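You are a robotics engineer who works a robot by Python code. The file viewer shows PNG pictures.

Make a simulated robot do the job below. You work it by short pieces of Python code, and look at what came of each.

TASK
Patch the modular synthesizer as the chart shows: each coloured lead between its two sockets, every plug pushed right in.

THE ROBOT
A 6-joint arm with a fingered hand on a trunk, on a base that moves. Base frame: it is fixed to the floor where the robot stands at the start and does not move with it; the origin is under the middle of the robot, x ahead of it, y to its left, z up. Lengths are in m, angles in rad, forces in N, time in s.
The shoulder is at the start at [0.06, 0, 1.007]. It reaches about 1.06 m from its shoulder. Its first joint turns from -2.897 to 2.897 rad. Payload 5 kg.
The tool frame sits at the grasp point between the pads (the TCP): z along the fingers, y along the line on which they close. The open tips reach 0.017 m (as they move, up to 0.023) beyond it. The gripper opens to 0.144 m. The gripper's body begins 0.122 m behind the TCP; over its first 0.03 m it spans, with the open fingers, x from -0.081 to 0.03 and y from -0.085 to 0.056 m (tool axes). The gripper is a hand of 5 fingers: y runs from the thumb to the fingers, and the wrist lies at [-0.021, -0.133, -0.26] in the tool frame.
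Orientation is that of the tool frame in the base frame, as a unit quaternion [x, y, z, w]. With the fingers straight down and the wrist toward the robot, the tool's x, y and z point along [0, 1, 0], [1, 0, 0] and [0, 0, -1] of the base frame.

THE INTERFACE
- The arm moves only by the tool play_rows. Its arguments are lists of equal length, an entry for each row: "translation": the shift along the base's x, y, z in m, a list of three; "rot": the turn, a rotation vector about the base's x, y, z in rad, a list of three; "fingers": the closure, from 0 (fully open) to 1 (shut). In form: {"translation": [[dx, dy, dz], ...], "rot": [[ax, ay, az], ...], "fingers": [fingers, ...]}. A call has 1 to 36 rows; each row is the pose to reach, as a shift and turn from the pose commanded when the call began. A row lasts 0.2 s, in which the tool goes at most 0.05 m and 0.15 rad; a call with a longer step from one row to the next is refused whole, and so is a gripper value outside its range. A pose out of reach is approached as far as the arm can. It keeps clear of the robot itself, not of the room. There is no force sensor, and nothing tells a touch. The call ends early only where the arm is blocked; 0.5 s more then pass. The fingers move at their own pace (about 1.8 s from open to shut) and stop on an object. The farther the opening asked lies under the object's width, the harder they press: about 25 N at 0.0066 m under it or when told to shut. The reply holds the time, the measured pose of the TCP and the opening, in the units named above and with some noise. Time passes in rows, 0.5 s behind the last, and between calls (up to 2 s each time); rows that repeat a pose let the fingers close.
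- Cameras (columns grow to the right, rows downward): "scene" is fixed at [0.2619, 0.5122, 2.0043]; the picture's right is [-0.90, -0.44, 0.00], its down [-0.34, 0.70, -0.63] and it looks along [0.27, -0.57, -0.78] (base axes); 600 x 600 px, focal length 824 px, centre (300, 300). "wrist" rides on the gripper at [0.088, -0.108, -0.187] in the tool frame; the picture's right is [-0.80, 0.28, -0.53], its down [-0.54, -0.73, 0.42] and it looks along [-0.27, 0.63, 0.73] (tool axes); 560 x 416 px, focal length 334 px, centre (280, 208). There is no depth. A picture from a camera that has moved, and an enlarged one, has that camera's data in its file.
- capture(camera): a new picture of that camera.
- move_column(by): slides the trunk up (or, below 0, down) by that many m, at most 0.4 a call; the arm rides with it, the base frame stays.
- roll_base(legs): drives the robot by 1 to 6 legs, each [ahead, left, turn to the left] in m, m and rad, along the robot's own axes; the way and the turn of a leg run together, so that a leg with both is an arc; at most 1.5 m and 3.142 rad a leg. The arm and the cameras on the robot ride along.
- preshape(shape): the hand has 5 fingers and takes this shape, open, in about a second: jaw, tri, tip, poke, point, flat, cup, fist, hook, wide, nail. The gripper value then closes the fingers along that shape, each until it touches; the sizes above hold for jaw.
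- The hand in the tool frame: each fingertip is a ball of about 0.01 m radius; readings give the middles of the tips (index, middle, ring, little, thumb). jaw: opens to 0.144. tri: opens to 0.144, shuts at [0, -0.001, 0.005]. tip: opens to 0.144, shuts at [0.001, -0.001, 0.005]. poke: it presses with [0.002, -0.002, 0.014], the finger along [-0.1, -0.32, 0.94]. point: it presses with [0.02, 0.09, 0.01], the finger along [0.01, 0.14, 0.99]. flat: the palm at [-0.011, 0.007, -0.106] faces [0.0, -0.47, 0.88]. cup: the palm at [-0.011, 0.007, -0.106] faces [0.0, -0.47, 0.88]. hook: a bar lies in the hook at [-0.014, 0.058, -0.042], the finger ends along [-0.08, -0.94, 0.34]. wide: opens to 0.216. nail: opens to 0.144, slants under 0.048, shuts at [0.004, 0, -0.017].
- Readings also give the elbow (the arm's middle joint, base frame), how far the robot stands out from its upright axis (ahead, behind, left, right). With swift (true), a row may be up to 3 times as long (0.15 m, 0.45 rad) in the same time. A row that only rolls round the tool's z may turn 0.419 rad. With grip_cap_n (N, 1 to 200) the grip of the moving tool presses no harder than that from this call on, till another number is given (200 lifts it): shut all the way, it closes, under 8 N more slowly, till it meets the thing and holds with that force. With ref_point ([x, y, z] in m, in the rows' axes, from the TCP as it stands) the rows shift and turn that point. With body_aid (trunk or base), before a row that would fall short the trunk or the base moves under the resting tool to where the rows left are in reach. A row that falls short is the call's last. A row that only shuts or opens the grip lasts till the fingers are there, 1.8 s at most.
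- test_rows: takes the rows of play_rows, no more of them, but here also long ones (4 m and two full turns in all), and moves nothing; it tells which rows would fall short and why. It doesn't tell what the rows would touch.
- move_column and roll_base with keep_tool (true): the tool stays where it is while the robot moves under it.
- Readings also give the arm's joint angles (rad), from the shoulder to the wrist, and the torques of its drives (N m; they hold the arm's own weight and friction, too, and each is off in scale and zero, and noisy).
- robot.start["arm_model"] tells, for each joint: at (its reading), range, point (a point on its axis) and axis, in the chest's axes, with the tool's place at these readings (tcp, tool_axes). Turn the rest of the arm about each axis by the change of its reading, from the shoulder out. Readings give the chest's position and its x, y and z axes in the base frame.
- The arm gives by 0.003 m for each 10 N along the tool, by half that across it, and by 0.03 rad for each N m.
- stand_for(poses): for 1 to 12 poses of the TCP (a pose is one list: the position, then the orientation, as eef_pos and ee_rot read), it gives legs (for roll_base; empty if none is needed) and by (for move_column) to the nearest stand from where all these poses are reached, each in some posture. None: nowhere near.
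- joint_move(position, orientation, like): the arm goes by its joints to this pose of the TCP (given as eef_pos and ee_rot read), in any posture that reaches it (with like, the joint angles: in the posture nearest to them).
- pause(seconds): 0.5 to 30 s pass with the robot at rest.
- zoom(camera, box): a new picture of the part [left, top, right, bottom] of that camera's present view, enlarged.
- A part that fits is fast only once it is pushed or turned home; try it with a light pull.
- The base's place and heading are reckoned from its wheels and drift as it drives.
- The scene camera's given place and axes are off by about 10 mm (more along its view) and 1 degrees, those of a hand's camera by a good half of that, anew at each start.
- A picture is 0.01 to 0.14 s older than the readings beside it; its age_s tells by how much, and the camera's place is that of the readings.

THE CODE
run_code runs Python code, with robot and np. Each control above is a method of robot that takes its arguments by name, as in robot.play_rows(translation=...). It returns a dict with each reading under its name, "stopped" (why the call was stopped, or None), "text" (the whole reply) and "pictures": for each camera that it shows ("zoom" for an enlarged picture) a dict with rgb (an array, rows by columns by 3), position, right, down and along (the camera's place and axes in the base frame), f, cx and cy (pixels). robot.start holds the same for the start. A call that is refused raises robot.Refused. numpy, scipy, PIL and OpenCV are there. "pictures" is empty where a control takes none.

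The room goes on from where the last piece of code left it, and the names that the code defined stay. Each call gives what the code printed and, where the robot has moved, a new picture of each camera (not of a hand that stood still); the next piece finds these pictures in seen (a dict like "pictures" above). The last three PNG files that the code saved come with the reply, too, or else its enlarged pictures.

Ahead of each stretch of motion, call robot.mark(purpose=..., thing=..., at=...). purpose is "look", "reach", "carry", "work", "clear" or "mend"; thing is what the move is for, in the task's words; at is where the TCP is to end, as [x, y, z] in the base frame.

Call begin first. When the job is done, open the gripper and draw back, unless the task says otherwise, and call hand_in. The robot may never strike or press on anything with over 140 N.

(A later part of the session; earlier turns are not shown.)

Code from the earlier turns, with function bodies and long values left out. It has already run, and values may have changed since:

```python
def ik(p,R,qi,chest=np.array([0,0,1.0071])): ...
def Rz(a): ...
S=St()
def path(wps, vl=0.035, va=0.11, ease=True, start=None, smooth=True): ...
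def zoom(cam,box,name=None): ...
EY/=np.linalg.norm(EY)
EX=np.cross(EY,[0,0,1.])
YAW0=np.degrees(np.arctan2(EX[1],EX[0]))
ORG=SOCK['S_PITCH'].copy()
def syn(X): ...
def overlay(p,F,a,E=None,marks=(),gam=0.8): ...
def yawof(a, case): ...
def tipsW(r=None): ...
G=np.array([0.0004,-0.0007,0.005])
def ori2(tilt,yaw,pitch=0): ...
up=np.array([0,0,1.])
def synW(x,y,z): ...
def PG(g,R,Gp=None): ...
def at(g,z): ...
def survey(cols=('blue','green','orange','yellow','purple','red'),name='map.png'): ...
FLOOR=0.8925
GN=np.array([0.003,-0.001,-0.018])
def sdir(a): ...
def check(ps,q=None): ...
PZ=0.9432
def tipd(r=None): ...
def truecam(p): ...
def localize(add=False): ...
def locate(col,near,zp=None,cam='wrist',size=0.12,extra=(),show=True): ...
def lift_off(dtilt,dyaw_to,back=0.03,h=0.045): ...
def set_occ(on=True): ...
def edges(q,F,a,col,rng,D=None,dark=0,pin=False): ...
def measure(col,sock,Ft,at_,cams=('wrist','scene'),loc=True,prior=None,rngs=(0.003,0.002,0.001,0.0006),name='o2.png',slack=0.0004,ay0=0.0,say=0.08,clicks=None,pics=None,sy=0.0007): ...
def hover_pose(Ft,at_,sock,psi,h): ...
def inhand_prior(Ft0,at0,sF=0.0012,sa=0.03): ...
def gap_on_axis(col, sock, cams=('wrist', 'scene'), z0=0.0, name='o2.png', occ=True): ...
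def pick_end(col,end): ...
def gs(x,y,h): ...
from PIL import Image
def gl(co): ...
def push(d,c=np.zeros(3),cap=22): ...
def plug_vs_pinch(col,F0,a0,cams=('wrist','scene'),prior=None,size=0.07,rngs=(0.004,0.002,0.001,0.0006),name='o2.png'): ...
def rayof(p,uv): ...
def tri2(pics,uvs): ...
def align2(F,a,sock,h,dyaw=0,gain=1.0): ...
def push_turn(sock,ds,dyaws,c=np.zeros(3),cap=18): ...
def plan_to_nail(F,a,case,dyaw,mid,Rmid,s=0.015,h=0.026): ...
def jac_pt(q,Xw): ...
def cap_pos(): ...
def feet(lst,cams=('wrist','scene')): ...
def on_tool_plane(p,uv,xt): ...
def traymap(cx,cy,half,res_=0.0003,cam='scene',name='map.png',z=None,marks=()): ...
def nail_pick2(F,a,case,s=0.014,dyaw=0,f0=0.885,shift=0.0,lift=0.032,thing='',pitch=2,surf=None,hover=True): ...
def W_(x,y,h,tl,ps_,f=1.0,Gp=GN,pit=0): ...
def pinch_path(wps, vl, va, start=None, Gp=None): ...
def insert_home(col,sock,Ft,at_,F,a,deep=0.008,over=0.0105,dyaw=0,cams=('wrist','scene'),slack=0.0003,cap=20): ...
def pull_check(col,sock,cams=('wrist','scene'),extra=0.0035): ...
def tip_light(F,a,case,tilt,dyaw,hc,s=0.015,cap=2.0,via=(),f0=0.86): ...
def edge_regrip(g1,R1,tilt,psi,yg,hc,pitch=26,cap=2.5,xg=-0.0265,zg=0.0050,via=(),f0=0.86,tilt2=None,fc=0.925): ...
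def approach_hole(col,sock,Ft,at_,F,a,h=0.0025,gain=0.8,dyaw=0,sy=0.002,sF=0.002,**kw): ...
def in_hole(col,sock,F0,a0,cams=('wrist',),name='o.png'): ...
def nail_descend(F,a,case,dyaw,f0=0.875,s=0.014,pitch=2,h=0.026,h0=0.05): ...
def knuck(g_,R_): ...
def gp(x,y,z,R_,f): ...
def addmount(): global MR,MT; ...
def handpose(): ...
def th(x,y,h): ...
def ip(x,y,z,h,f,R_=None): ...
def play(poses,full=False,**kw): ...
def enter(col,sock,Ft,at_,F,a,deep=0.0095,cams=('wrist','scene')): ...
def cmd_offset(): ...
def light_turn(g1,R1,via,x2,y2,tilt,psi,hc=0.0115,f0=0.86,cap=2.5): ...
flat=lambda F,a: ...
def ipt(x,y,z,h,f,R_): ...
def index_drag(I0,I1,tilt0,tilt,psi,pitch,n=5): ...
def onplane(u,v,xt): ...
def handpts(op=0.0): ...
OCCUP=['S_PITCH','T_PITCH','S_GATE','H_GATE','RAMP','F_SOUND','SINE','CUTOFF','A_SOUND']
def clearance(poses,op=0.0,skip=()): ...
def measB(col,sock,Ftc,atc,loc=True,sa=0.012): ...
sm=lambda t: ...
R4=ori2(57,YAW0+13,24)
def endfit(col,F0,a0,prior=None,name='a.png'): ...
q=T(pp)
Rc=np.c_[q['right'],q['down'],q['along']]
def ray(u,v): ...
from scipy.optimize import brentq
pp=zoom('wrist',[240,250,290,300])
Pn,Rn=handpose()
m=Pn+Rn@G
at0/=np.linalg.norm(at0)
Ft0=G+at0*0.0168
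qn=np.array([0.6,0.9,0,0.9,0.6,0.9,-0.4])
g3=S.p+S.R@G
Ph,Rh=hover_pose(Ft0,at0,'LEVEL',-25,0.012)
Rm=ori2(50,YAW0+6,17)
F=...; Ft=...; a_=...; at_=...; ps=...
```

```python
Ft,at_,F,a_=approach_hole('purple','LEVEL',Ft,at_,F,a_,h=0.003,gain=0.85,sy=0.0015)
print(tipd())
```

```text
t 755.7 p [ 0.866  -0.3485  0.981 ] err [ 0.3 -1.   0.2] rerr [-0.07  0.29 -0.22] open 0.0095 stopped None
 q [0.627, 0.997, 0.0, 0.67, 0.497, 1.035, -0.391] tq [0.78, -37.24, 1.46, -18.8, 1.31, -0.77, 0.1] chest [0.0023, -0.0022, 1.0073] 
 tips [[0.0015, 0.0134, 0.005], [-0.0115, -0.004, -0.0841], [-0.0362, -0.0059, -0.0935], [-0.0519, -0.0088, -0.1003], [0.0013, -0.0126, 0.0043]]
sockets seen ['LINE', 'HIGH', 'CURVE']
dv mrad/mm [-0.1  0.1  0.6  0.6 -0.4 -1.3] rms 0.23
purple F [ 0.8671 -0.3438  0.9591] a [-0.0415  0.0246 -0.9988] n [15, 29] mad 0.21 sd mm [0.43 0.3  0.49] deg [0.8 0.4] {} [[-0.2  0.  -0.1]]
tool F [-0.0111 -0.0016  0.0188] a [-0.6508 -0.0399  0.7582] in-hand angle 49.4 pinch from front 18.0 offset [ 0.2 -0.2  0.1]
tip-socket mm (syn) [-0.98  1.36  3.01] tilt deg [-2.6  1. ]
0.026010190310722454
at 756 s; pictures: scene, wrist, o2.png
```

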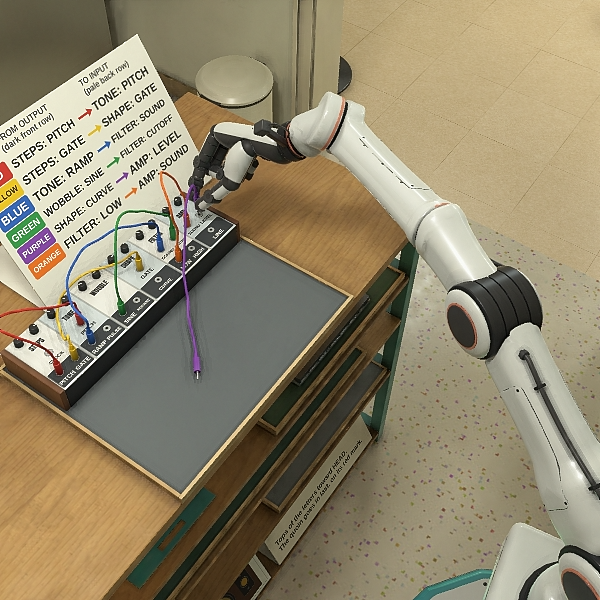

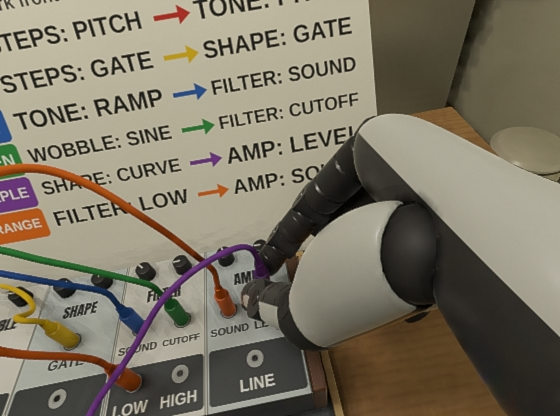

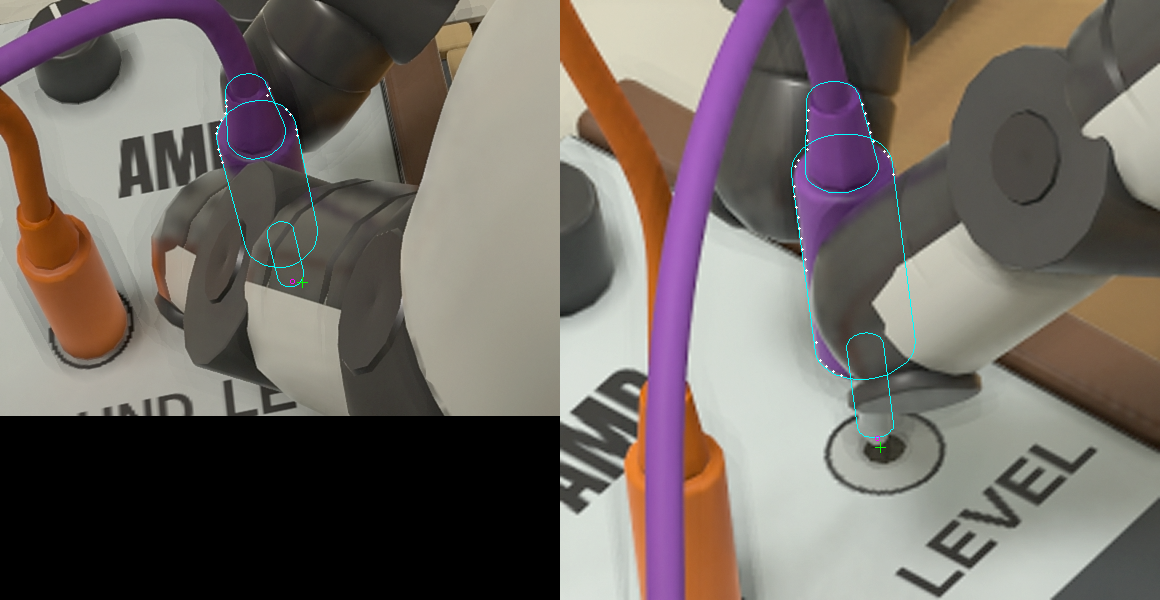

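```python
P_,R_=align2(F,a_,'LEVEL',0.0015,0,0.5);P_=P_-EX*0.0007
play([(P_-up*d,R_,1.0) for d in (0,0.0018,0.004,0.0065,0.009,0.011)],True)
Ft,at_,F,a_=measure('purple','LEVEL',Ft,at_,prior=inhand_prior(Ft,at_,sF=0.002,sa=0.06),say=0.2,sy=0.002,slack=0.0003,name='o.png');print(tipd())
```

```text
t 757.2 p [ 0.8658 -0.3495  0.9694] err [ 0.7 -1.   1.1] rerr [-0.15  0.11 -0.27] open 0.0095 stopped None
 q [0.628, 0.974, 0.0, 0.749, 0.572, 0.97, -0.45] tq [0.84, -34.45, 1.43, -17.51, 0.87, -0.52, -0.12] chest [0.0021, -0.0022, 1.0073] 
 tips [[0.0015, 0.0134, 0.005], [-0.0115, -0.004, -0.0841], [-0.0362, -0.0059, -0.0935], [-0.0519, -0.0088, -0.1003], [0.0013, -0.0126, 0.0043]]
sockets seen ['LINE', 'CURVE']
dv mrad/mm [ 0.6  0.7  0.1  0.6 -0.4  0. ] rms 0.08
purple F [ 0.8675 -0.3458  0.9479] a [ 0.0019 -0.005  -1.    ] n [16, 27] mad 0.27 sd mm [0.49 0.32 0.47] deg [0.9 0.4] {} [[-0.2  0.  -0.1]]
tool F [-0.0109 -0.0009  0.0187] a [-0.6544 -0.0158  0.756 ] in-hand angle 49.1 pinch from front 17.8 offset [0.4 0.  0.3]
tip-socket mm (syn) [ 0.31 -0.94 -8.16] tilt deg [ 0.1 -0.3]
0.026010190310722454
at 757 s; pictures: scene, wrist, o.png
```

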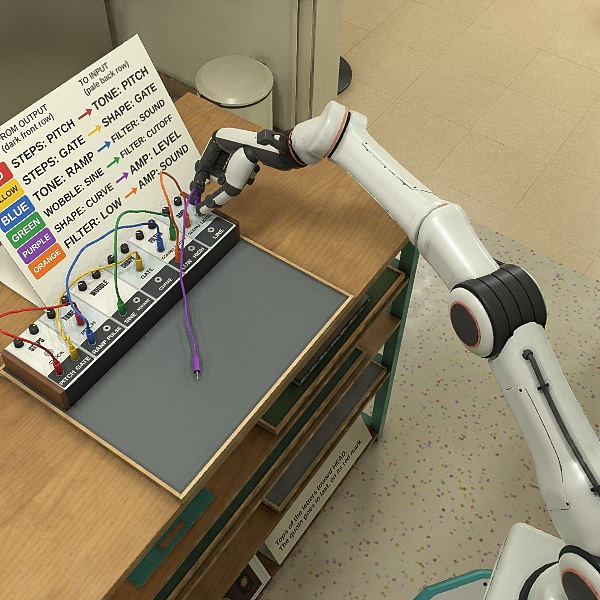

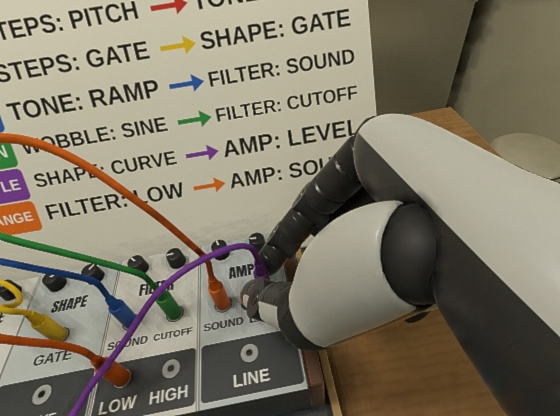

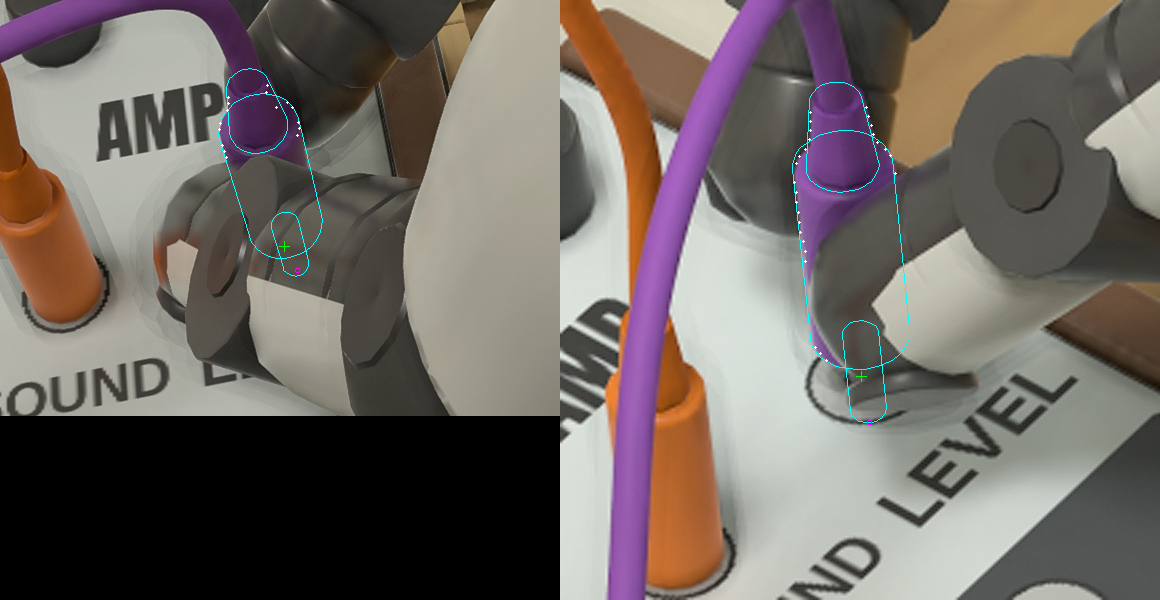

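```python
push(0.0168,cap=19)
gap_on_axis('purple','LEVEL',z0=-0.0003);print(tipd())
```

```text
t 759.0 p [ 0.8657 -0.349   0.9609] err [ 0.6 -0.5  9.4] rerr [-0.07 -0.26 -0.3 ] open 0.009 stopped None
 q [0.63, 0.979, 0.0, 0.766, 0.602, 0.951, -0.473] tq [1.29, -24.9, 1.35, -11.65, -0.67, -1.18, -0.53] chest [-0.0, -0.0011, 1.0075] 
 tips [[0.0042, 0.0125, 0.0046], [-0.0121, -0.0044, -0.0838], [-0.0362, -0.0059, -0.0935], [-0.0519, -0.0088, -0.1003], [0.0015, -0.0141, 0.0039]]
sockets seen ['LINE', 'HIGH', 'CURVE']
dv mrad/mm [ 0.7 -0.2  0.8  0.  -1.  -0.1] rms 0.08
purple LEVEL gap mm -0.8 tilt [ 0.3 -0.3] n [19, 26]
0.02674584079815028
at 759 s; pictures: scene, wrist, o2.png
```

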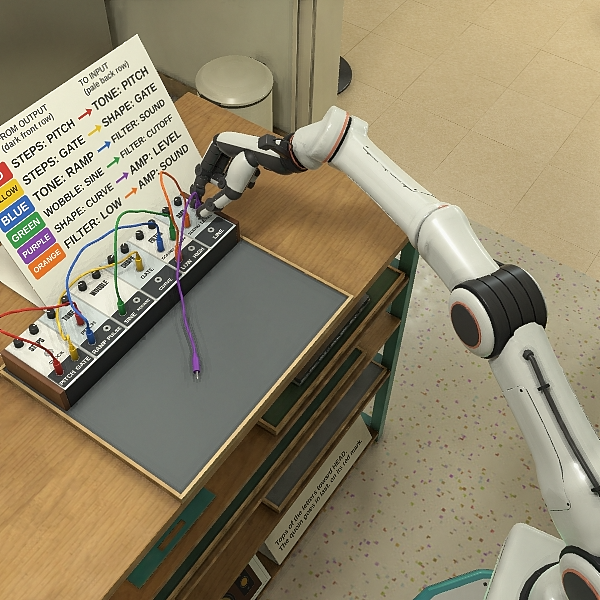

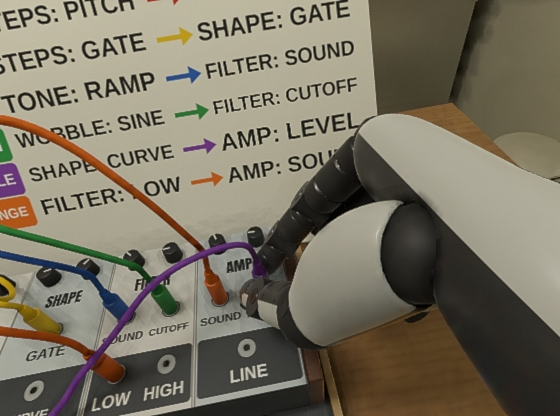

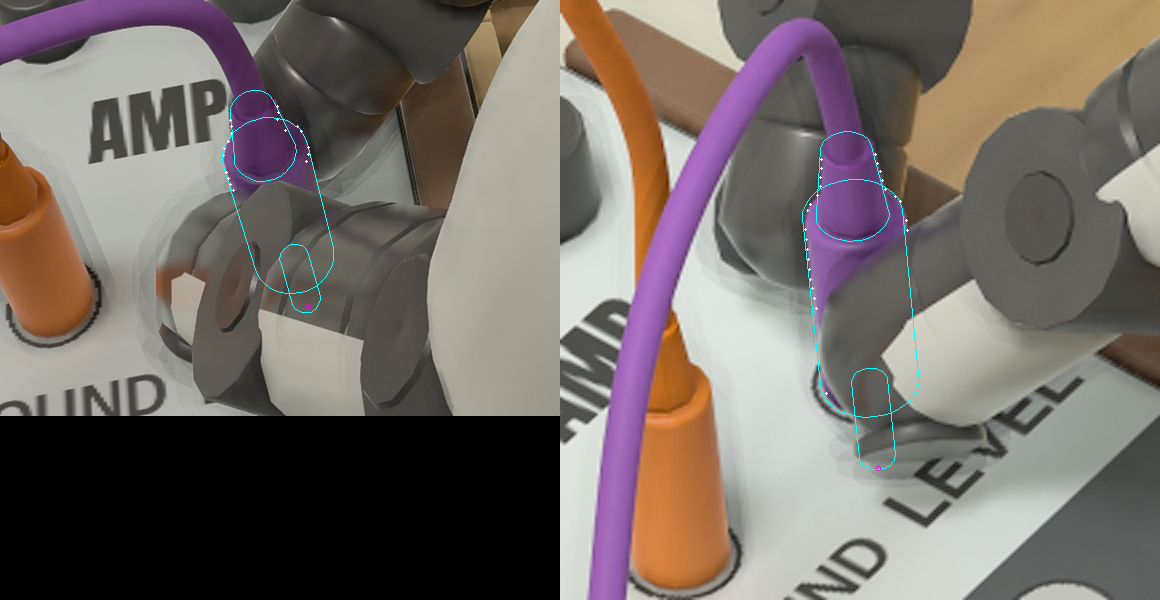

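```python
pull_check('purple','LEVEL',extra=0.0022)
PL=survey(cols=('purple',),name='map.png')
```

```text
t 759.9 p [ 0.8649 -0.3486  0.9621] err [-0.2 -0.1 -1. ] rerr [-0.15  0.11 -0.27] open 0.0084 stopped None
 q [0.628, 0.972, 0.0, 0.764, 0.585, 0.96, -0.461] tq [1.46, -36.09, 1.44, -17.8, 0.98, -0.51, -0.04] chest [0.0028, -0.0015, 1.0084] 
 tips [[0.0017, 0.0131, 0.0051], [-0.0121, -0.0044, -0.0838], [-0.0362, -0.0059, -0.0935], [-0.0519, -0.0088, -0.1003], [0.0014, -0.0133, 0.0043]]
sockets seen ['LINE', 'HIGH', 'CURVE']
dv mrad/mm [-0.   0.7  0.5  0.2  0.1  0.1] rms 0.08
purple LEVEL gap mm -0.85 tilt [ 0.4 -0.2] n [16, 29]
purple centre [-138.3 -150.4] dir 137.7 n 56
at 760 s; pictures: scene, wrist, o.png, map.png
```

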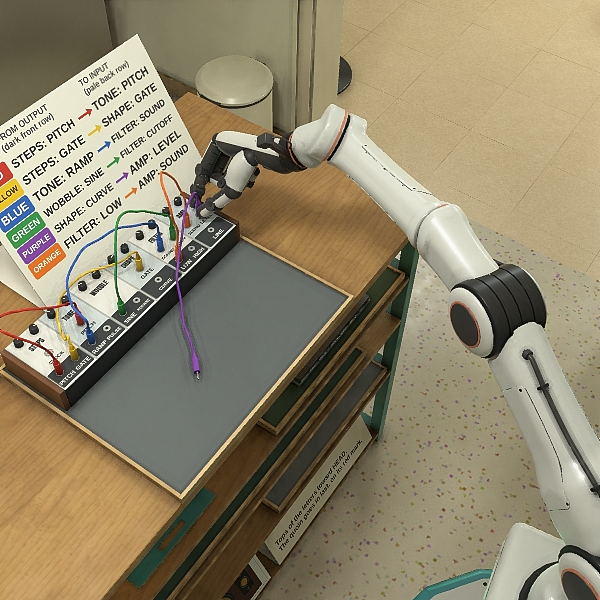

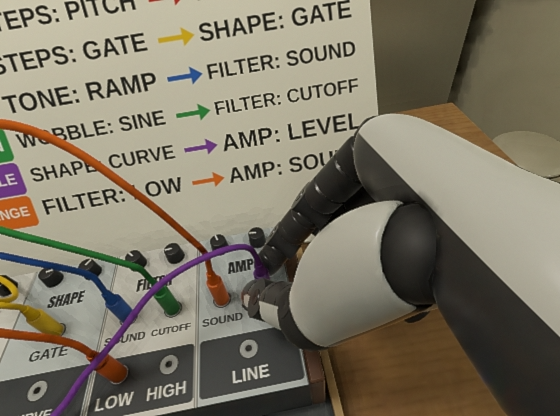

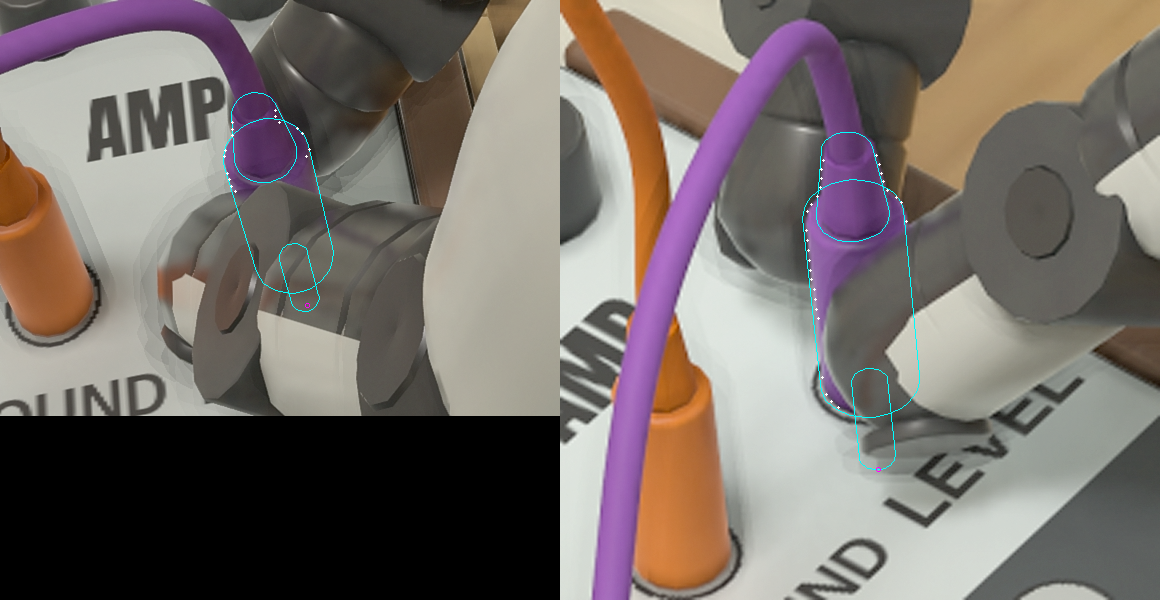

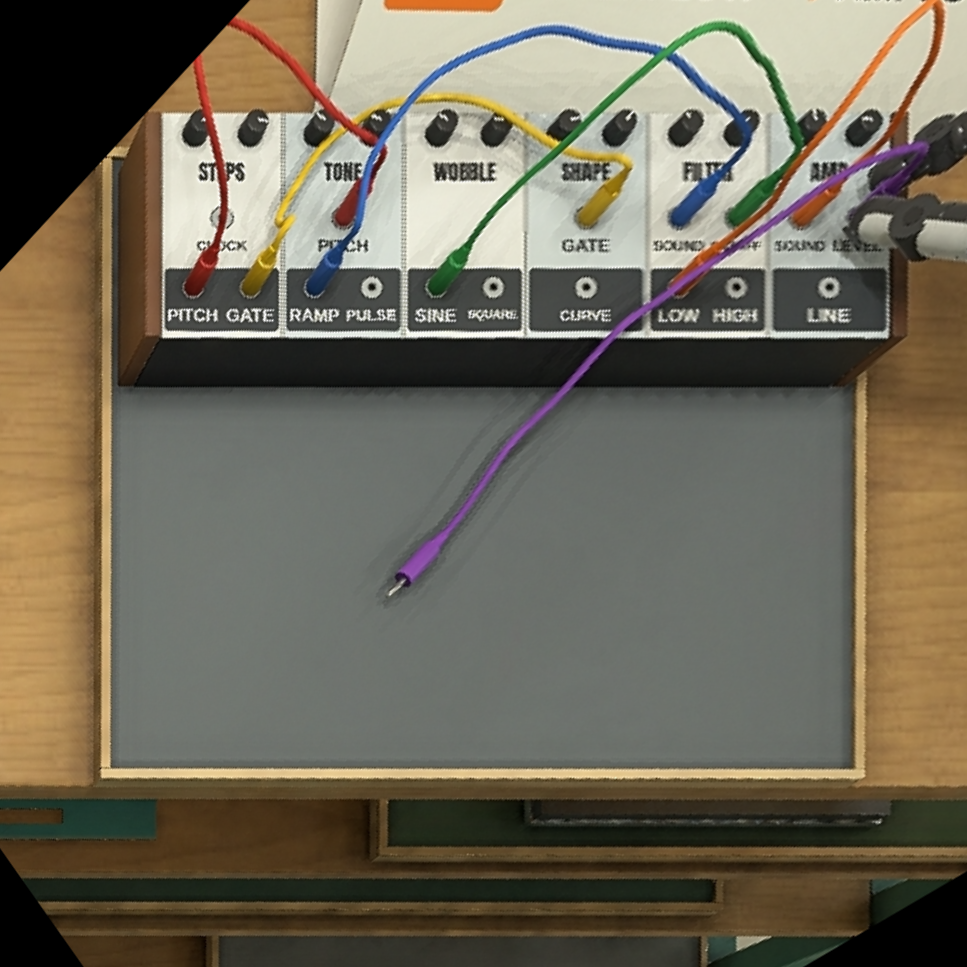

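```python
OCCUP.append('LEVEL')
Fp,ap=PL['purple'][0]
g,R=plan_to_nail(Fp,ap,'B',-8,None,None,s=0.0145,h=0.05)
ps=[(S.p,S.R,0.86),(S.p,S.R,0.86)]
Ra=ori2(-32,YAW0-22);Rb=ori2(-4,YAW0+24)
wp=[(synW(0.033,-0.398,0.033),S.R,0.86),(synW(0.010,-0.412,0.058),Ra,0.86),(synW(-0.070,-0.385,0.066),ori2(-20,YAW0-6),0.7),(synW(-0.155,-0.26,0.046),Rb,0.3),(g+up*0.008,R,0.0)]
ps+=pinch_path(wp,0.026,0.11,start=ps[-1]);q=check(ps);print(clearance(ps,8))
robot.mark(purpose='clear',thing='purple plug in AMP: LEVEL',at=ps[-1][0].tolist())
play(ps,True)
robot.mark(purpose='reach',thing='purple lead, free plug',at=PG(at(g,FLOOR+0.0105),R,GN).tolist())
r=robot.preshape(shape='nail');S.f=0.0;S.last=r
Fp,ap=locate('purple',Fp-ap*0.013,size=0.08)
print([(syn(t_)*1000).round(1) for t_ in tipsW()],tipd())
feet([('purple','LEVEL'),('orange','A_SOUND'),('green','CUTOFF')],cams=('scene',))
```

```text
rows 20 ikerr 0.0 max step [0.04 0.09 0.   0.13 0.17 0.11 0.12] min|q6| 0.96 end [ 0.31  0.45  0.    1.44  0.34  1.04 -1.44]
{'A_SOUND': 16, 'LEVEL': 5, 'knob': 12}
t 765.4 p [ 0.7275 -0.09    0.9551] err [ 1.  -0.  -0.4] rerr [-0.16 -0.04 -0.54] open 0.1326 stopped None
 q [0.302, 0.445, 0.0, 1.45, 0.344, 1.028, -1.431] tq [0.55, -26.45, 1.4, -17.69, 1.14, -0.1, 0.23] chest [0.0021, 0.001, 1.0084] 
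 tips [[0.0006, 0.0799, 0.0033], [-0.0113, -0.0051, -0.0678], [-0.0347, -0.0105, -0.0787], [-0.0508, -0.0121, -0.0887], [0.0005, -0.0825, 0.0026]]
purple centre [-135.9 -152.2  -44.4] dir [137.7   0.2] n 56
[array([-73.2, -98.9,   8.4]), array([-200. , -203.8,   10. ])] 0.16461278808160684
purple LEVEL gap mm -0.82 tilt [ 0.9 -0.2] n [56]
orange A_SOUND gap mm -0.69 tilt [0.2 0.3] n [33]
green CUTOFF gap mm -0.57 tilt [ 1.  -0.3] n [53]
at 782 s; pictures: scene, wrist, o.png, tmp.png, feet_scene.png
```

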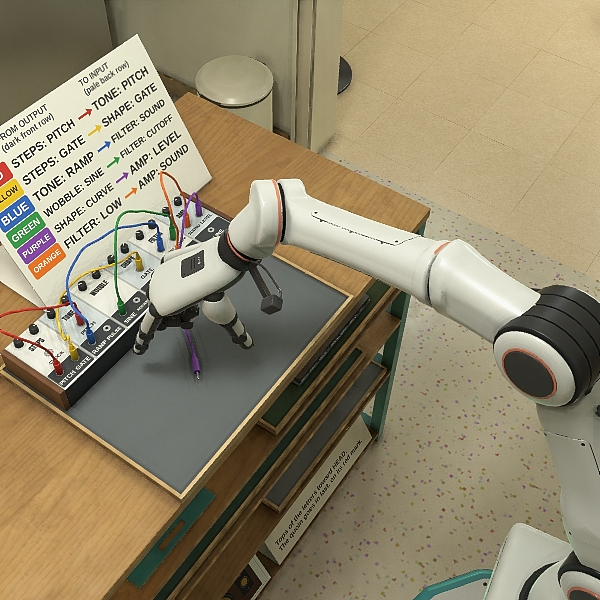

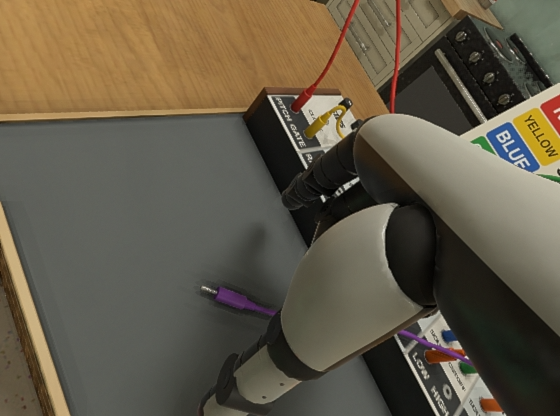

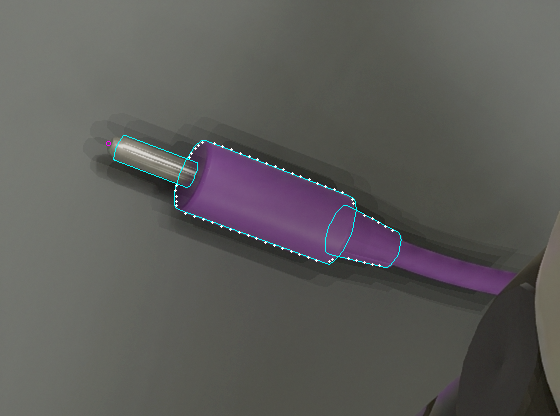

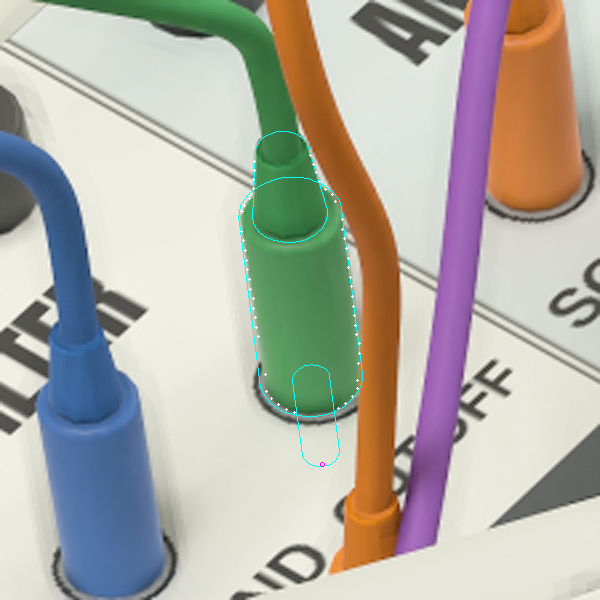

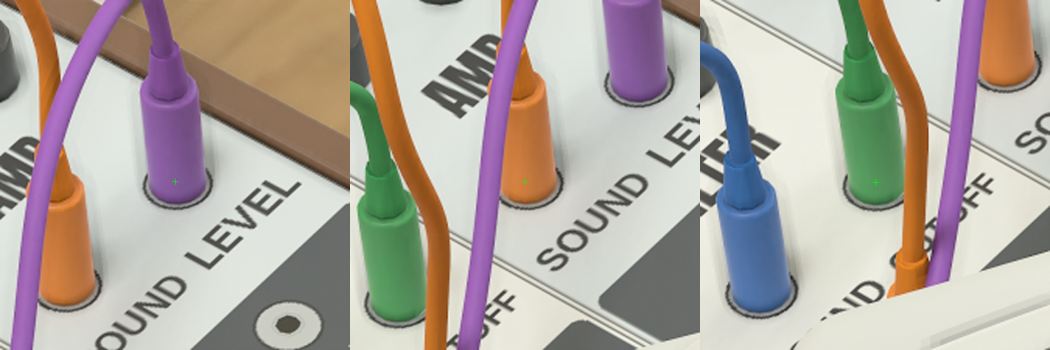

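```python
nail_descend(Fp,ap,'B',-6,s=0.0145)
Fp,ap=locate('purple',Fp-ap*0.013,size=0.08,show=False)
ok=tipd()<0.05 and nail_pick2(Fp,ap,'B',s=0.0145,dyaw=-6,f0=0.875,thing='purple lead, second plug',hover=False)
if ok:
    st=at(synW(-0.002,-0.181,0),PZ);Rs=ori2(-3,YAW0-12,0)
    robot.mark(purpose='carry',thing='purple lead, second plug: to the panel for a pin-down grip',at=PG(st+up*0.0124,Rs,GN).tolist())
    ps=pinch_path([(synW(-0.112,-0.165,0.010),ori2(0,YAW0+22,2),1),(synW(-0.060,-0.180,0.032),ori2(-2,YAW0-5,0),1),(st+up*0.024,Rs,1)],0.016,0.11,Gp=GN);check(ps)
    play(ps,True);print(tipd())
```

```text
rows 11 ikerr 0.0 max step [0.   0.01 0.   0.01 0.02 0.02 0.02] min|q6| 0.95 end [ 0.33  0.51  0.    1.5   0.49  0.95 -1.6 ]
t 787.7 p [ 0.7305 -0.093   0.9005] err [-0.4  0.7 -0. ] rerr [-0.07 -0.05 -0.31] open 0.018 stopped None
 q [0.323, 0.506, 0.0, 1.511, 0.496, 0.944, -1.592] tq [1.33, -27.12, 1.53, -17.47, 1.08, 0.28, 0.12] chest [0.0022, 0.0009, 1.0084] 
 tips [[0.0033, 0.0195, -0.0161], [-0.0113, -0.0051, -0.0678], [-0.035, -0.0098, -0.0776], [-0.0524, -0.011, -0.0885], [0.0027, -0.0195, -0.0179]]
0.03904612656845747
purple centre [-136.9 -151.9  -44.4] dir [137.5   0.1] n 38
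rows 4 ikerr 0.0 max step [0.   0.01 0.   0.01 0.02 0.01 0.02] min|q6| 0.92 end [ 0.33  0.52  0.    1.52  0.52  0.92 -1.62]
t 788.6 p [ 0.7313 -0.0938  0.8855] err [ 1.4 -0.4  0.5] rerr [-0.02  0.05  0.02] open 0.0182 stopped None
[array([-119.1, -139.3,  -39.9]), array([-147.9, -165.7,  -39.4])]
t 789.3 p [ 0.7316 -0.0936  0.8857] err [ 1.7 -0.2  0.7] rerr [-0.07 -0.05 -0.04] open 0.0081 stopped None
t 790.7 p [ 0.7294 -0.0945  0.9178] err [-0.5 -1.1  0.8] rerr [-0.17  0.   -0.04] open 0.007 stopped None
 q [0.325, 0.487, 0.0, 1.497, 0.466, 0.974, -1.573] tq [1.18, -27.15, 1.57, -17.66, 1.09, 0.22, 0.22] chest [0.0022, 0.0009, 1.0084] 
 tips [[0.0049, 0.012, -0.0169], [-0.0114, -0.0044, -0.0816], [-0.0355, -0.0074, -0.0893], [-0.0526, -0.0089, -0.0985], [0.0033, -0.0143, -0.0178]]
tips 0.026363990593231516
rows 14 ikerr 0.0 max step [0.02 0.05 0.   0.07 0.12 0.07 0.19] min|q6| 0.7 end [ 0.19  0.71  0.    1.06 -0.31  0.85  0.  ]
t 793.9 p [ 0.8559 -0.1411  0.9494] err [0.5 0.1 0.3] rerr [ 0.04 -0.04 -0.26] open 0.0055 stopped None
 q [0.19, 0.703, 0.0, 1.066, -0.312, 0.846, 0.012] tq [0.81, -33.33, 1.45, -19.02, -0.19, -2.38, 0.21] chest [0.0026, 0.001, 1.0084] 
 tips [[0.0048, 0.0121, -0.0162], [-0.0114, -0.0044, -0.0816], [-0.0344, -0.0071, -0.0917], [-0.0526, -0.0089, -0.0985], [0.0032, -0.0138, -0.018]]
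0.02601172812405973
at 794 s; pictures: scene, wrist, o.png
```

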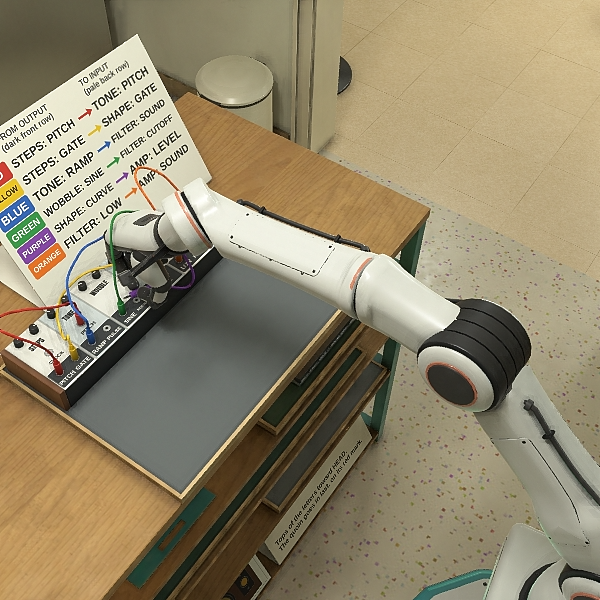

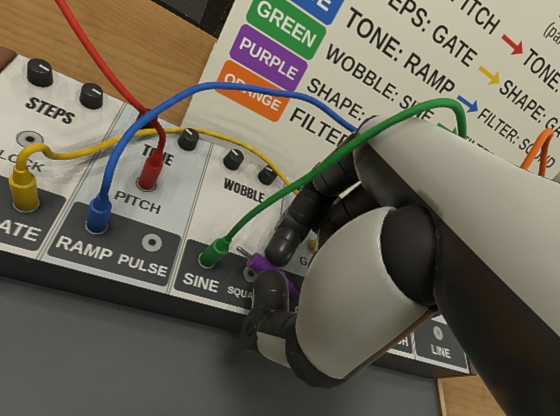

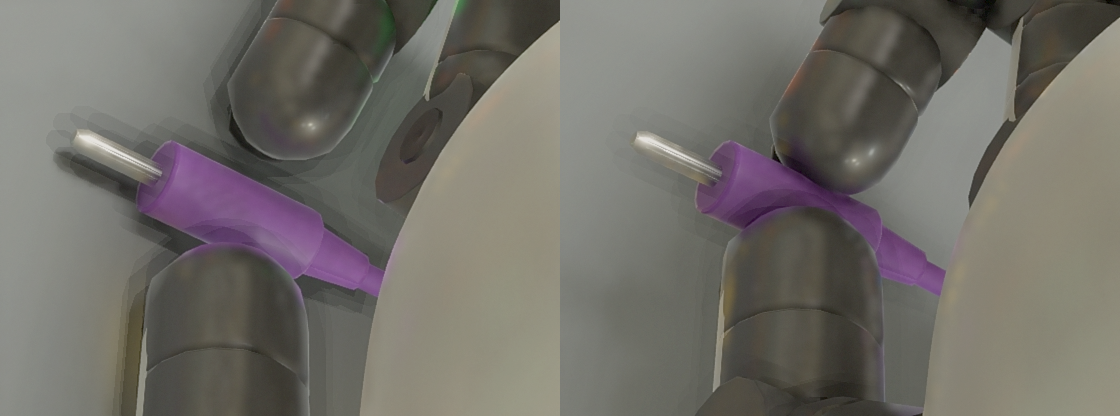

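```python
ps=path([(PG(st+up*0.0120,Rs,GN),Rs,1.0)],vl=0.008);ps+=[(ps[-1][0],Rs,0.85)]
play(ps,True)
Fp,ap=locate('purple',st,zp=ORG[2]+0.0058,size=0.08)
print('rel yaw B',yawof(ap,'B')-YAW0,[(syn(t_)*1000).round(1) for t_ in tipsW()])
```

```text
t 796.4 p [ 0.8545 -0.1412  0.9359] err [-0.9  0.  -1.2] rerr [-0.15 -0.17 -0.17] open 0.0224 stopped None
 q [0.19, 0.707, 0.0, 1.094, -0.307, 0.806, 0.03] tq [1.16, -33.2, 1.38, -19.49, -0.3, -2.62, 0.2] chest [0.0024, 0.001, 1.0084] 
 tips [[0.0043, 0.0228, -0.0158], [-0.0114, -0.0058, -0.0646], [-0.0347, -0.0101, -0.0788], [-0.0507, -0.0111, -0.0892], [0.0032, -0.0218, -0.017]]
purple centre [  -3.5 -173.2    5.8] dir [64.5 -0. ] n 43
rel yaw B -25.534160728654687 [array([  20.6, -184.7,    9.9]), array([ -23.2, -176.5,   10.8])]
at 796 s; pictures: scene, wrist, o.png
```

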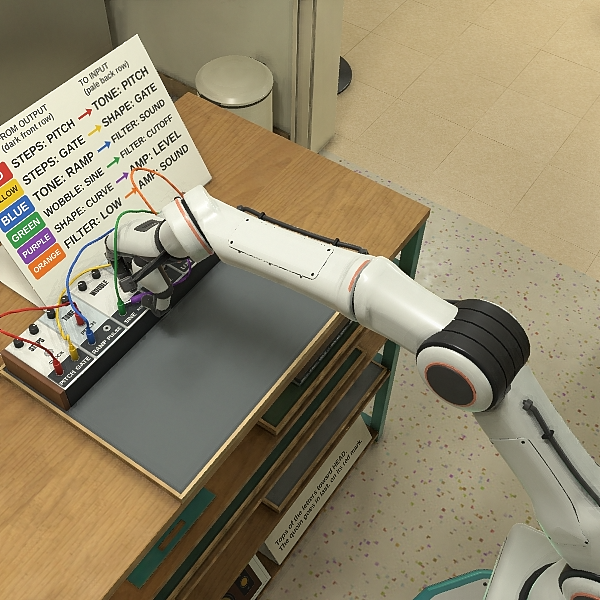

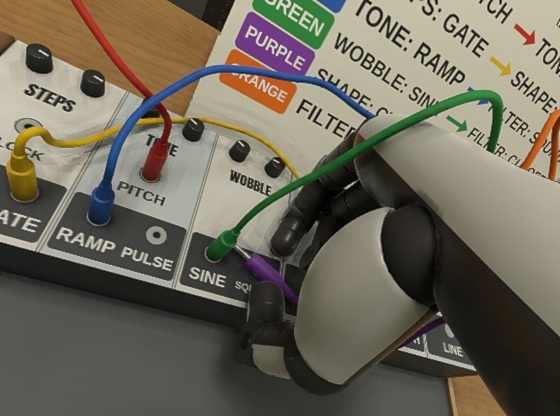

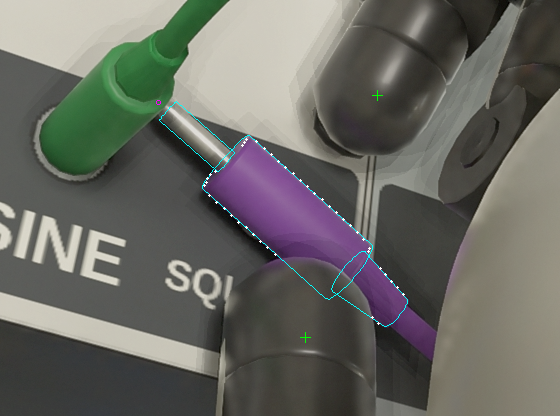

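```python
lift_off(-10,YAW0-22,back=0.066,h=0.040)
print(clearance([(S.p,S.R,0)],68))
r=robot.preshape(shape='tip');S.f=0.0;S.last=r
Fp,ap=locate('purple',Fp-ap*0.013,zp=ORG[2]+0.0058,size=0.1)
print('rel yaw B',yawof(ap,'B')-YAW0,[(syn(t_)*1000).round(1) for t_ in tipsW()])
for x,y,z,tl,ps_,pt in ((-0.004,-0.174,0.012,-22,-22,2),(-0.0205,-0.183,0.0115,-30,-17,3),(-0.024,-0.183,0.009,-38,-17,15),(-0.0265,-0.181,0.0046,-46,-17,28),(-0.0265,-0.181,0.0046,-44,-20,28),(-0.0265,-0.181,0.0046,-42,-15,28)):
    R_=ori2(tl,YAW0+ps_,pt);print(x,y,tl,ps_,pt,clearance([(PG(at(synW(x,y,0),PZ+z),R_),R_,1)],9))
```

```text
rows 7 ikerr 0.0 max step [0.   0.07 0.   0.1  0.01 0.04 0.06] min|q6| 0.72 end [ 0.21  0.45  0.    1.41 -0.29  0.72  0.26]
t 799.0 p [ 0.7894 -0.1324  0.9758] err [-0.7 -0.8 -1.3] rerr [ 0.04 -0.16  0.07] open 0.0247 stopped None
{'H_GATE': 19}
purple centre [  -3.2 -174.2    5.7] dir [63.6  0.1] n 56
rel yaw B -26.37870822923062 [array([   6.5, -213.4,   30.4]), array([-141.3, -152.7,   29.1])]
-0.004 -0.174 -22 -22 2 {'SINE': 20}
-0.0205 -0.183 -30 -17 3 {'LOW': 15}
-0.024 -0.183 -38 -17 15 {'LOW': 19}
-0.0265 -0.181 -46 -17 28 {}
-0.0265 -0.181 -44 -20 28 {}
-0.0265 -0.181 -42 -15 28 {}
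at 800 s; pictures: scene, wrist, o.png
```

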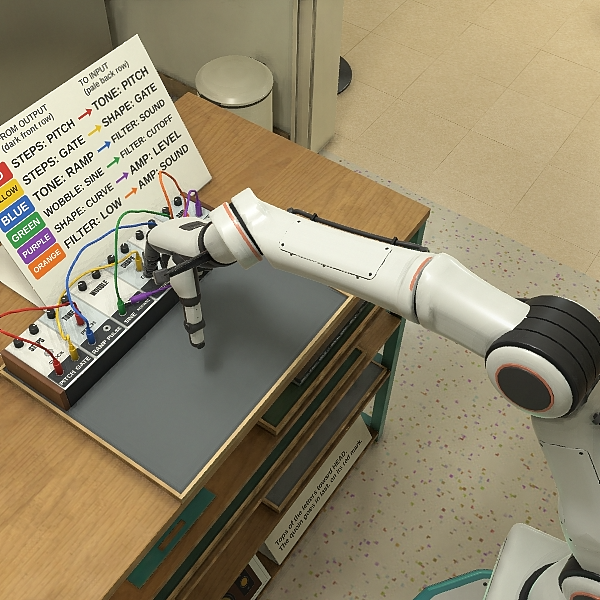

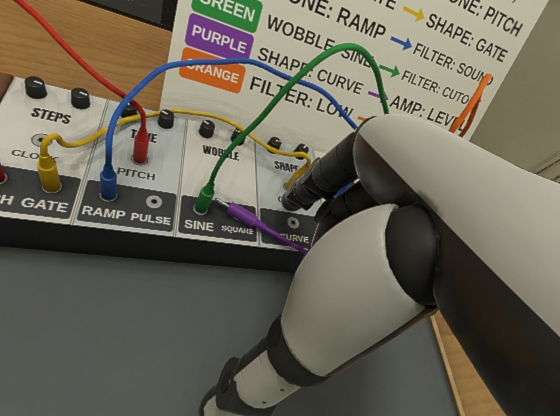

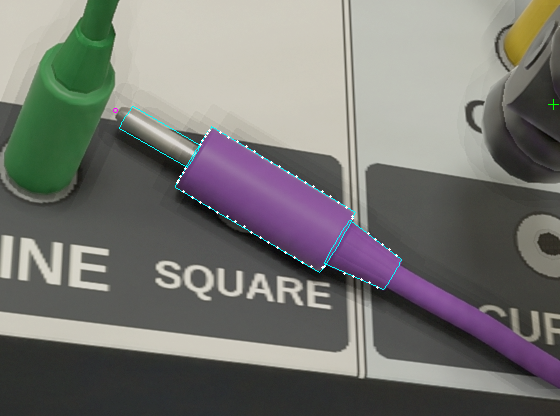

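```python
g,R=tip_light(Fp,ap,'B',-22,5,0.012,s=0.013)
F2,a2=locate('purple',g,zp=ORG[2]+0.0058,size=0.07,show=False)
dd=at(F2-a2*0.013-g,0);print([(syn(t)*1000).round(1) for t in tipsW()],dd*1000,tipd())
if np.linalg.norm(dd)<0.004 and tipd()<0.05:
    g2,R2=light_turn(g-up*0.0005+dd*0.5,R,[(-0.010,-0.181,-25,-20)],-0.0205,-0.183,-32,-16)
    localize()
    a0=Rz(YAW0+66)@np.array([1.,0,0]);F0=at(g2+a0*0.016,ORG[2]+0.0057)
    F,a_,off=plug_vs_pinch('purple',F0,a0,rngs=(0.005,0.003,0.002,0.001,0.0006),prior=flat)
    print('front',(syn(F)*1000).round(1),'s16',(syn(F-a_*0.016)*1000).round(1))
```

```text
rows 11 ikerr 0.0 max step [0.01 0.03 0.   0.05 0.06 0.02 0.03] min|q6| 0.63 end [0.26 0.6  0.   1.26 0.1  0.63 0.05]
t 802.9 p [ 0.8539 -0.1348  0.9727] err [-0.4 -0.6 -1. ] rerr [ 0.    0.12 -0.34] open 0.0193 stopped None
 q [0.262, 0.586, 0.0, 1.269, 0.08, 0.625, 0.07] tq [1.64, -29.87, 1.57, -19.34, 0.14, -2.18, 0.08] chest [0.0024, 0.0009, 1.0084] 
 tips [[0.0011, 0.0161, 0.0047], [-0.0126, -0.0051, -0.071], [-0.0349, -0.0092, -0.0827], [-0.0522, -0.011, -0.0908], [0.0009, -0.0188, 0.0029]]
purple centre [  -2.1 -175.7    5.9] dir [64.  -0.2] n 32
[array([  12.2, -180.5,   27.2]), array([ -20.5, -168.4,   27.6])] [ 0.9316 -1.6787  0.    ] 0.034946959810547185
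t 809.8 p [ 0.8532 -0.1353  0.9612] err [-1.6 -0.2  2. ] rerr [-0.15  0.44 -0.47] open 0.0024 stopped None
light 0.027717503495084114
rows 5 ikerr 0.0 max step [0.03 0.01 0.   0.04 0.19 0.02 0.19] min|q6| 0.59 end [ 0.37  0.58  0.    1.38  0.68  0.63 -0.52]
t 811.9 p [ 0.8354 -0.1428  0.9605] err [-0.4 -1.7  1.7] rerr [-0.27 -0.11 -0.34] open 0.005 stopped None
 q [0.367, 0.574, 0.0, 1.388, 0.679, 0.621, -0.515] tq [1.59, -27.33, 1.49, -16.91, 0.32, -0.58, -0.02] chest [0.0022, 0.0008, 1.0084] 
 tips [[0.002, 0.011, 0.006], [-0.0123, -0.0046, -0.0731], [-0.0357, -0.0082, -0.0838], [-0.052, -0.0108, -0.0934], [-0.0005, -0.0126, 0.0029]]
turned 0.0239336583079144 [array([  -8.9, -186.2,   15. ]), array([ -32.6, -183.1,   14.9])]
sockets seen ['PULSE']
n [17, 21] pinch from front 15.5 offset tool [-4.4 -0.1  6.9] syn [ 0.3 -0.2 -8.2] a_t [ 0.8449 -0.0159  0.5347] dir [74.6 -0.6]
front [ -15.9 -168.5    5.8] s16 [ -20.1 -183.9    6. ]
at 812 s; pictures: scene, wrist, o2.png
```

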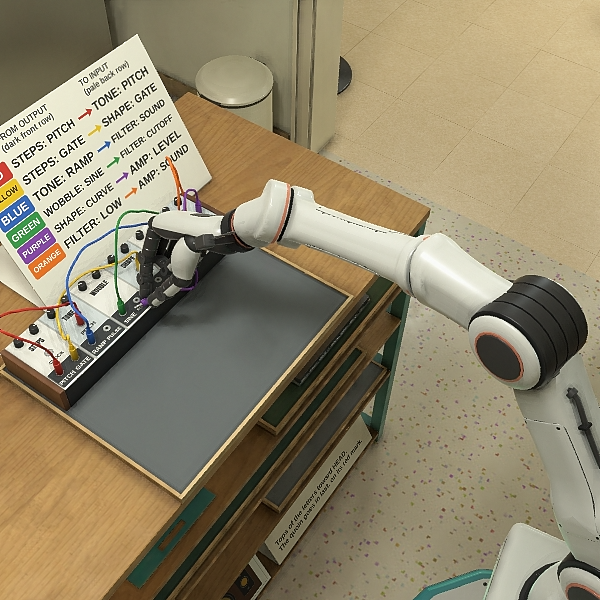

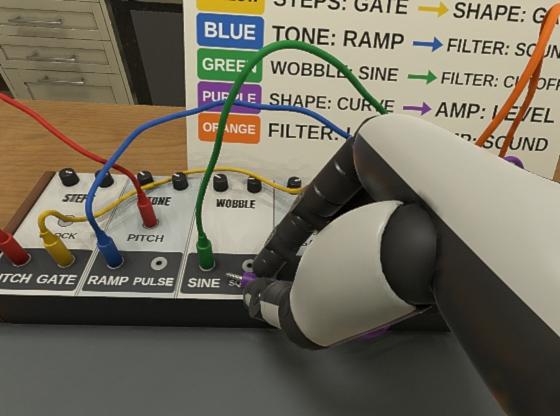

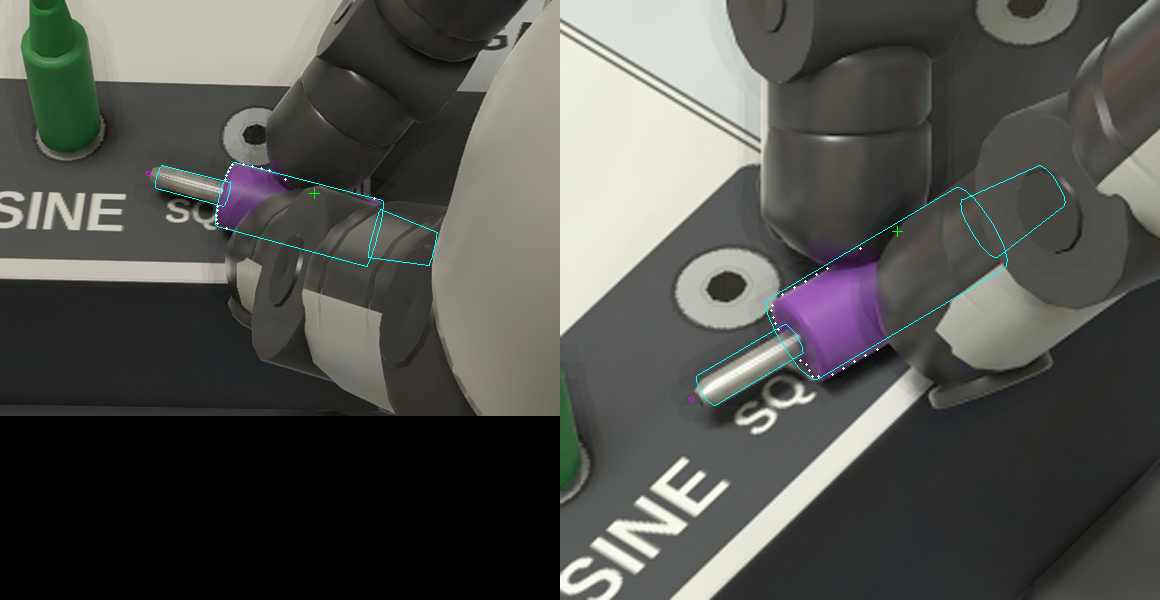

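```python
g3,R3=index_drag((-0.0040,-0.1868),(-0.0118,-0.1848),-32,-46,-16,28)
localize()
F,a_,off=plug_vs_pinch('purple',F-EX*0.005+EY*0.003,a_,rngs=(0.005,0.003,0.002,0.001,0.0006),prior=lambda F,a:np.array([(F[2]-ORG[2]-0.0057)/0.002,a[2]/0.1]))
print('front',(syn(F)*1000).round(1),'s16',(syn(F-a_*0.016)*1000).round(1))
```

```text
rows 10 ikerr 0.0 max step [0.02 0.04 0.   0.12 0.35 0.14 0.36] min|q6| 0.56 end [ 0.45  0.6   0.    1.7   1.89  0.89 -1.96]
t 815.2 p [ 0.8305 -0.1377  0.9496] err [ 0.8  0.9 -1.1] rerr [-0.1   0.3  -0.31] open 0.0118 stopped None
 q [0.442, 0.586, 0.0, 1.714, 1.901, 0.881, -1.965] tq [1.15, -28.19, 1.48, -16.7, 0.92, 3.15, 0.08] chest [0.0021, 0.0007, 1.0084] 
 tips [[0.0007, 0.0138, 0.0047], [-0.0117, -0.0059, -0.0749], [-0.0357, -0.0092, -0.0853], [-0.0524, -0.0096, -0.0942], [0.0004, -0.016, 0.0041]]
[array([ -12.5, -183.4,   11.4]), array([ -38.1, -176.7,   -2.3])] 0.029807549379309933
sockets seen ['CLOCK', 'PULSE']
dv mrad/mm [ 1.1 -0.8  0.5 -0.3 -0.7 -0.1] rms 0.05
n [38, 43] pinch from front 15.5 offset tool [ 1.7 -1.  -2.8] syn [-2.5 -0.1  2.3] a_t [0.8598 0.1151 0.4974] dir [75.1 16.9]
front [ -24.5 -166.8   12.3] s16 [ -28.4 -181.6    7.6]
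at 815 s; pictures: scene, wrist, o2.png
```

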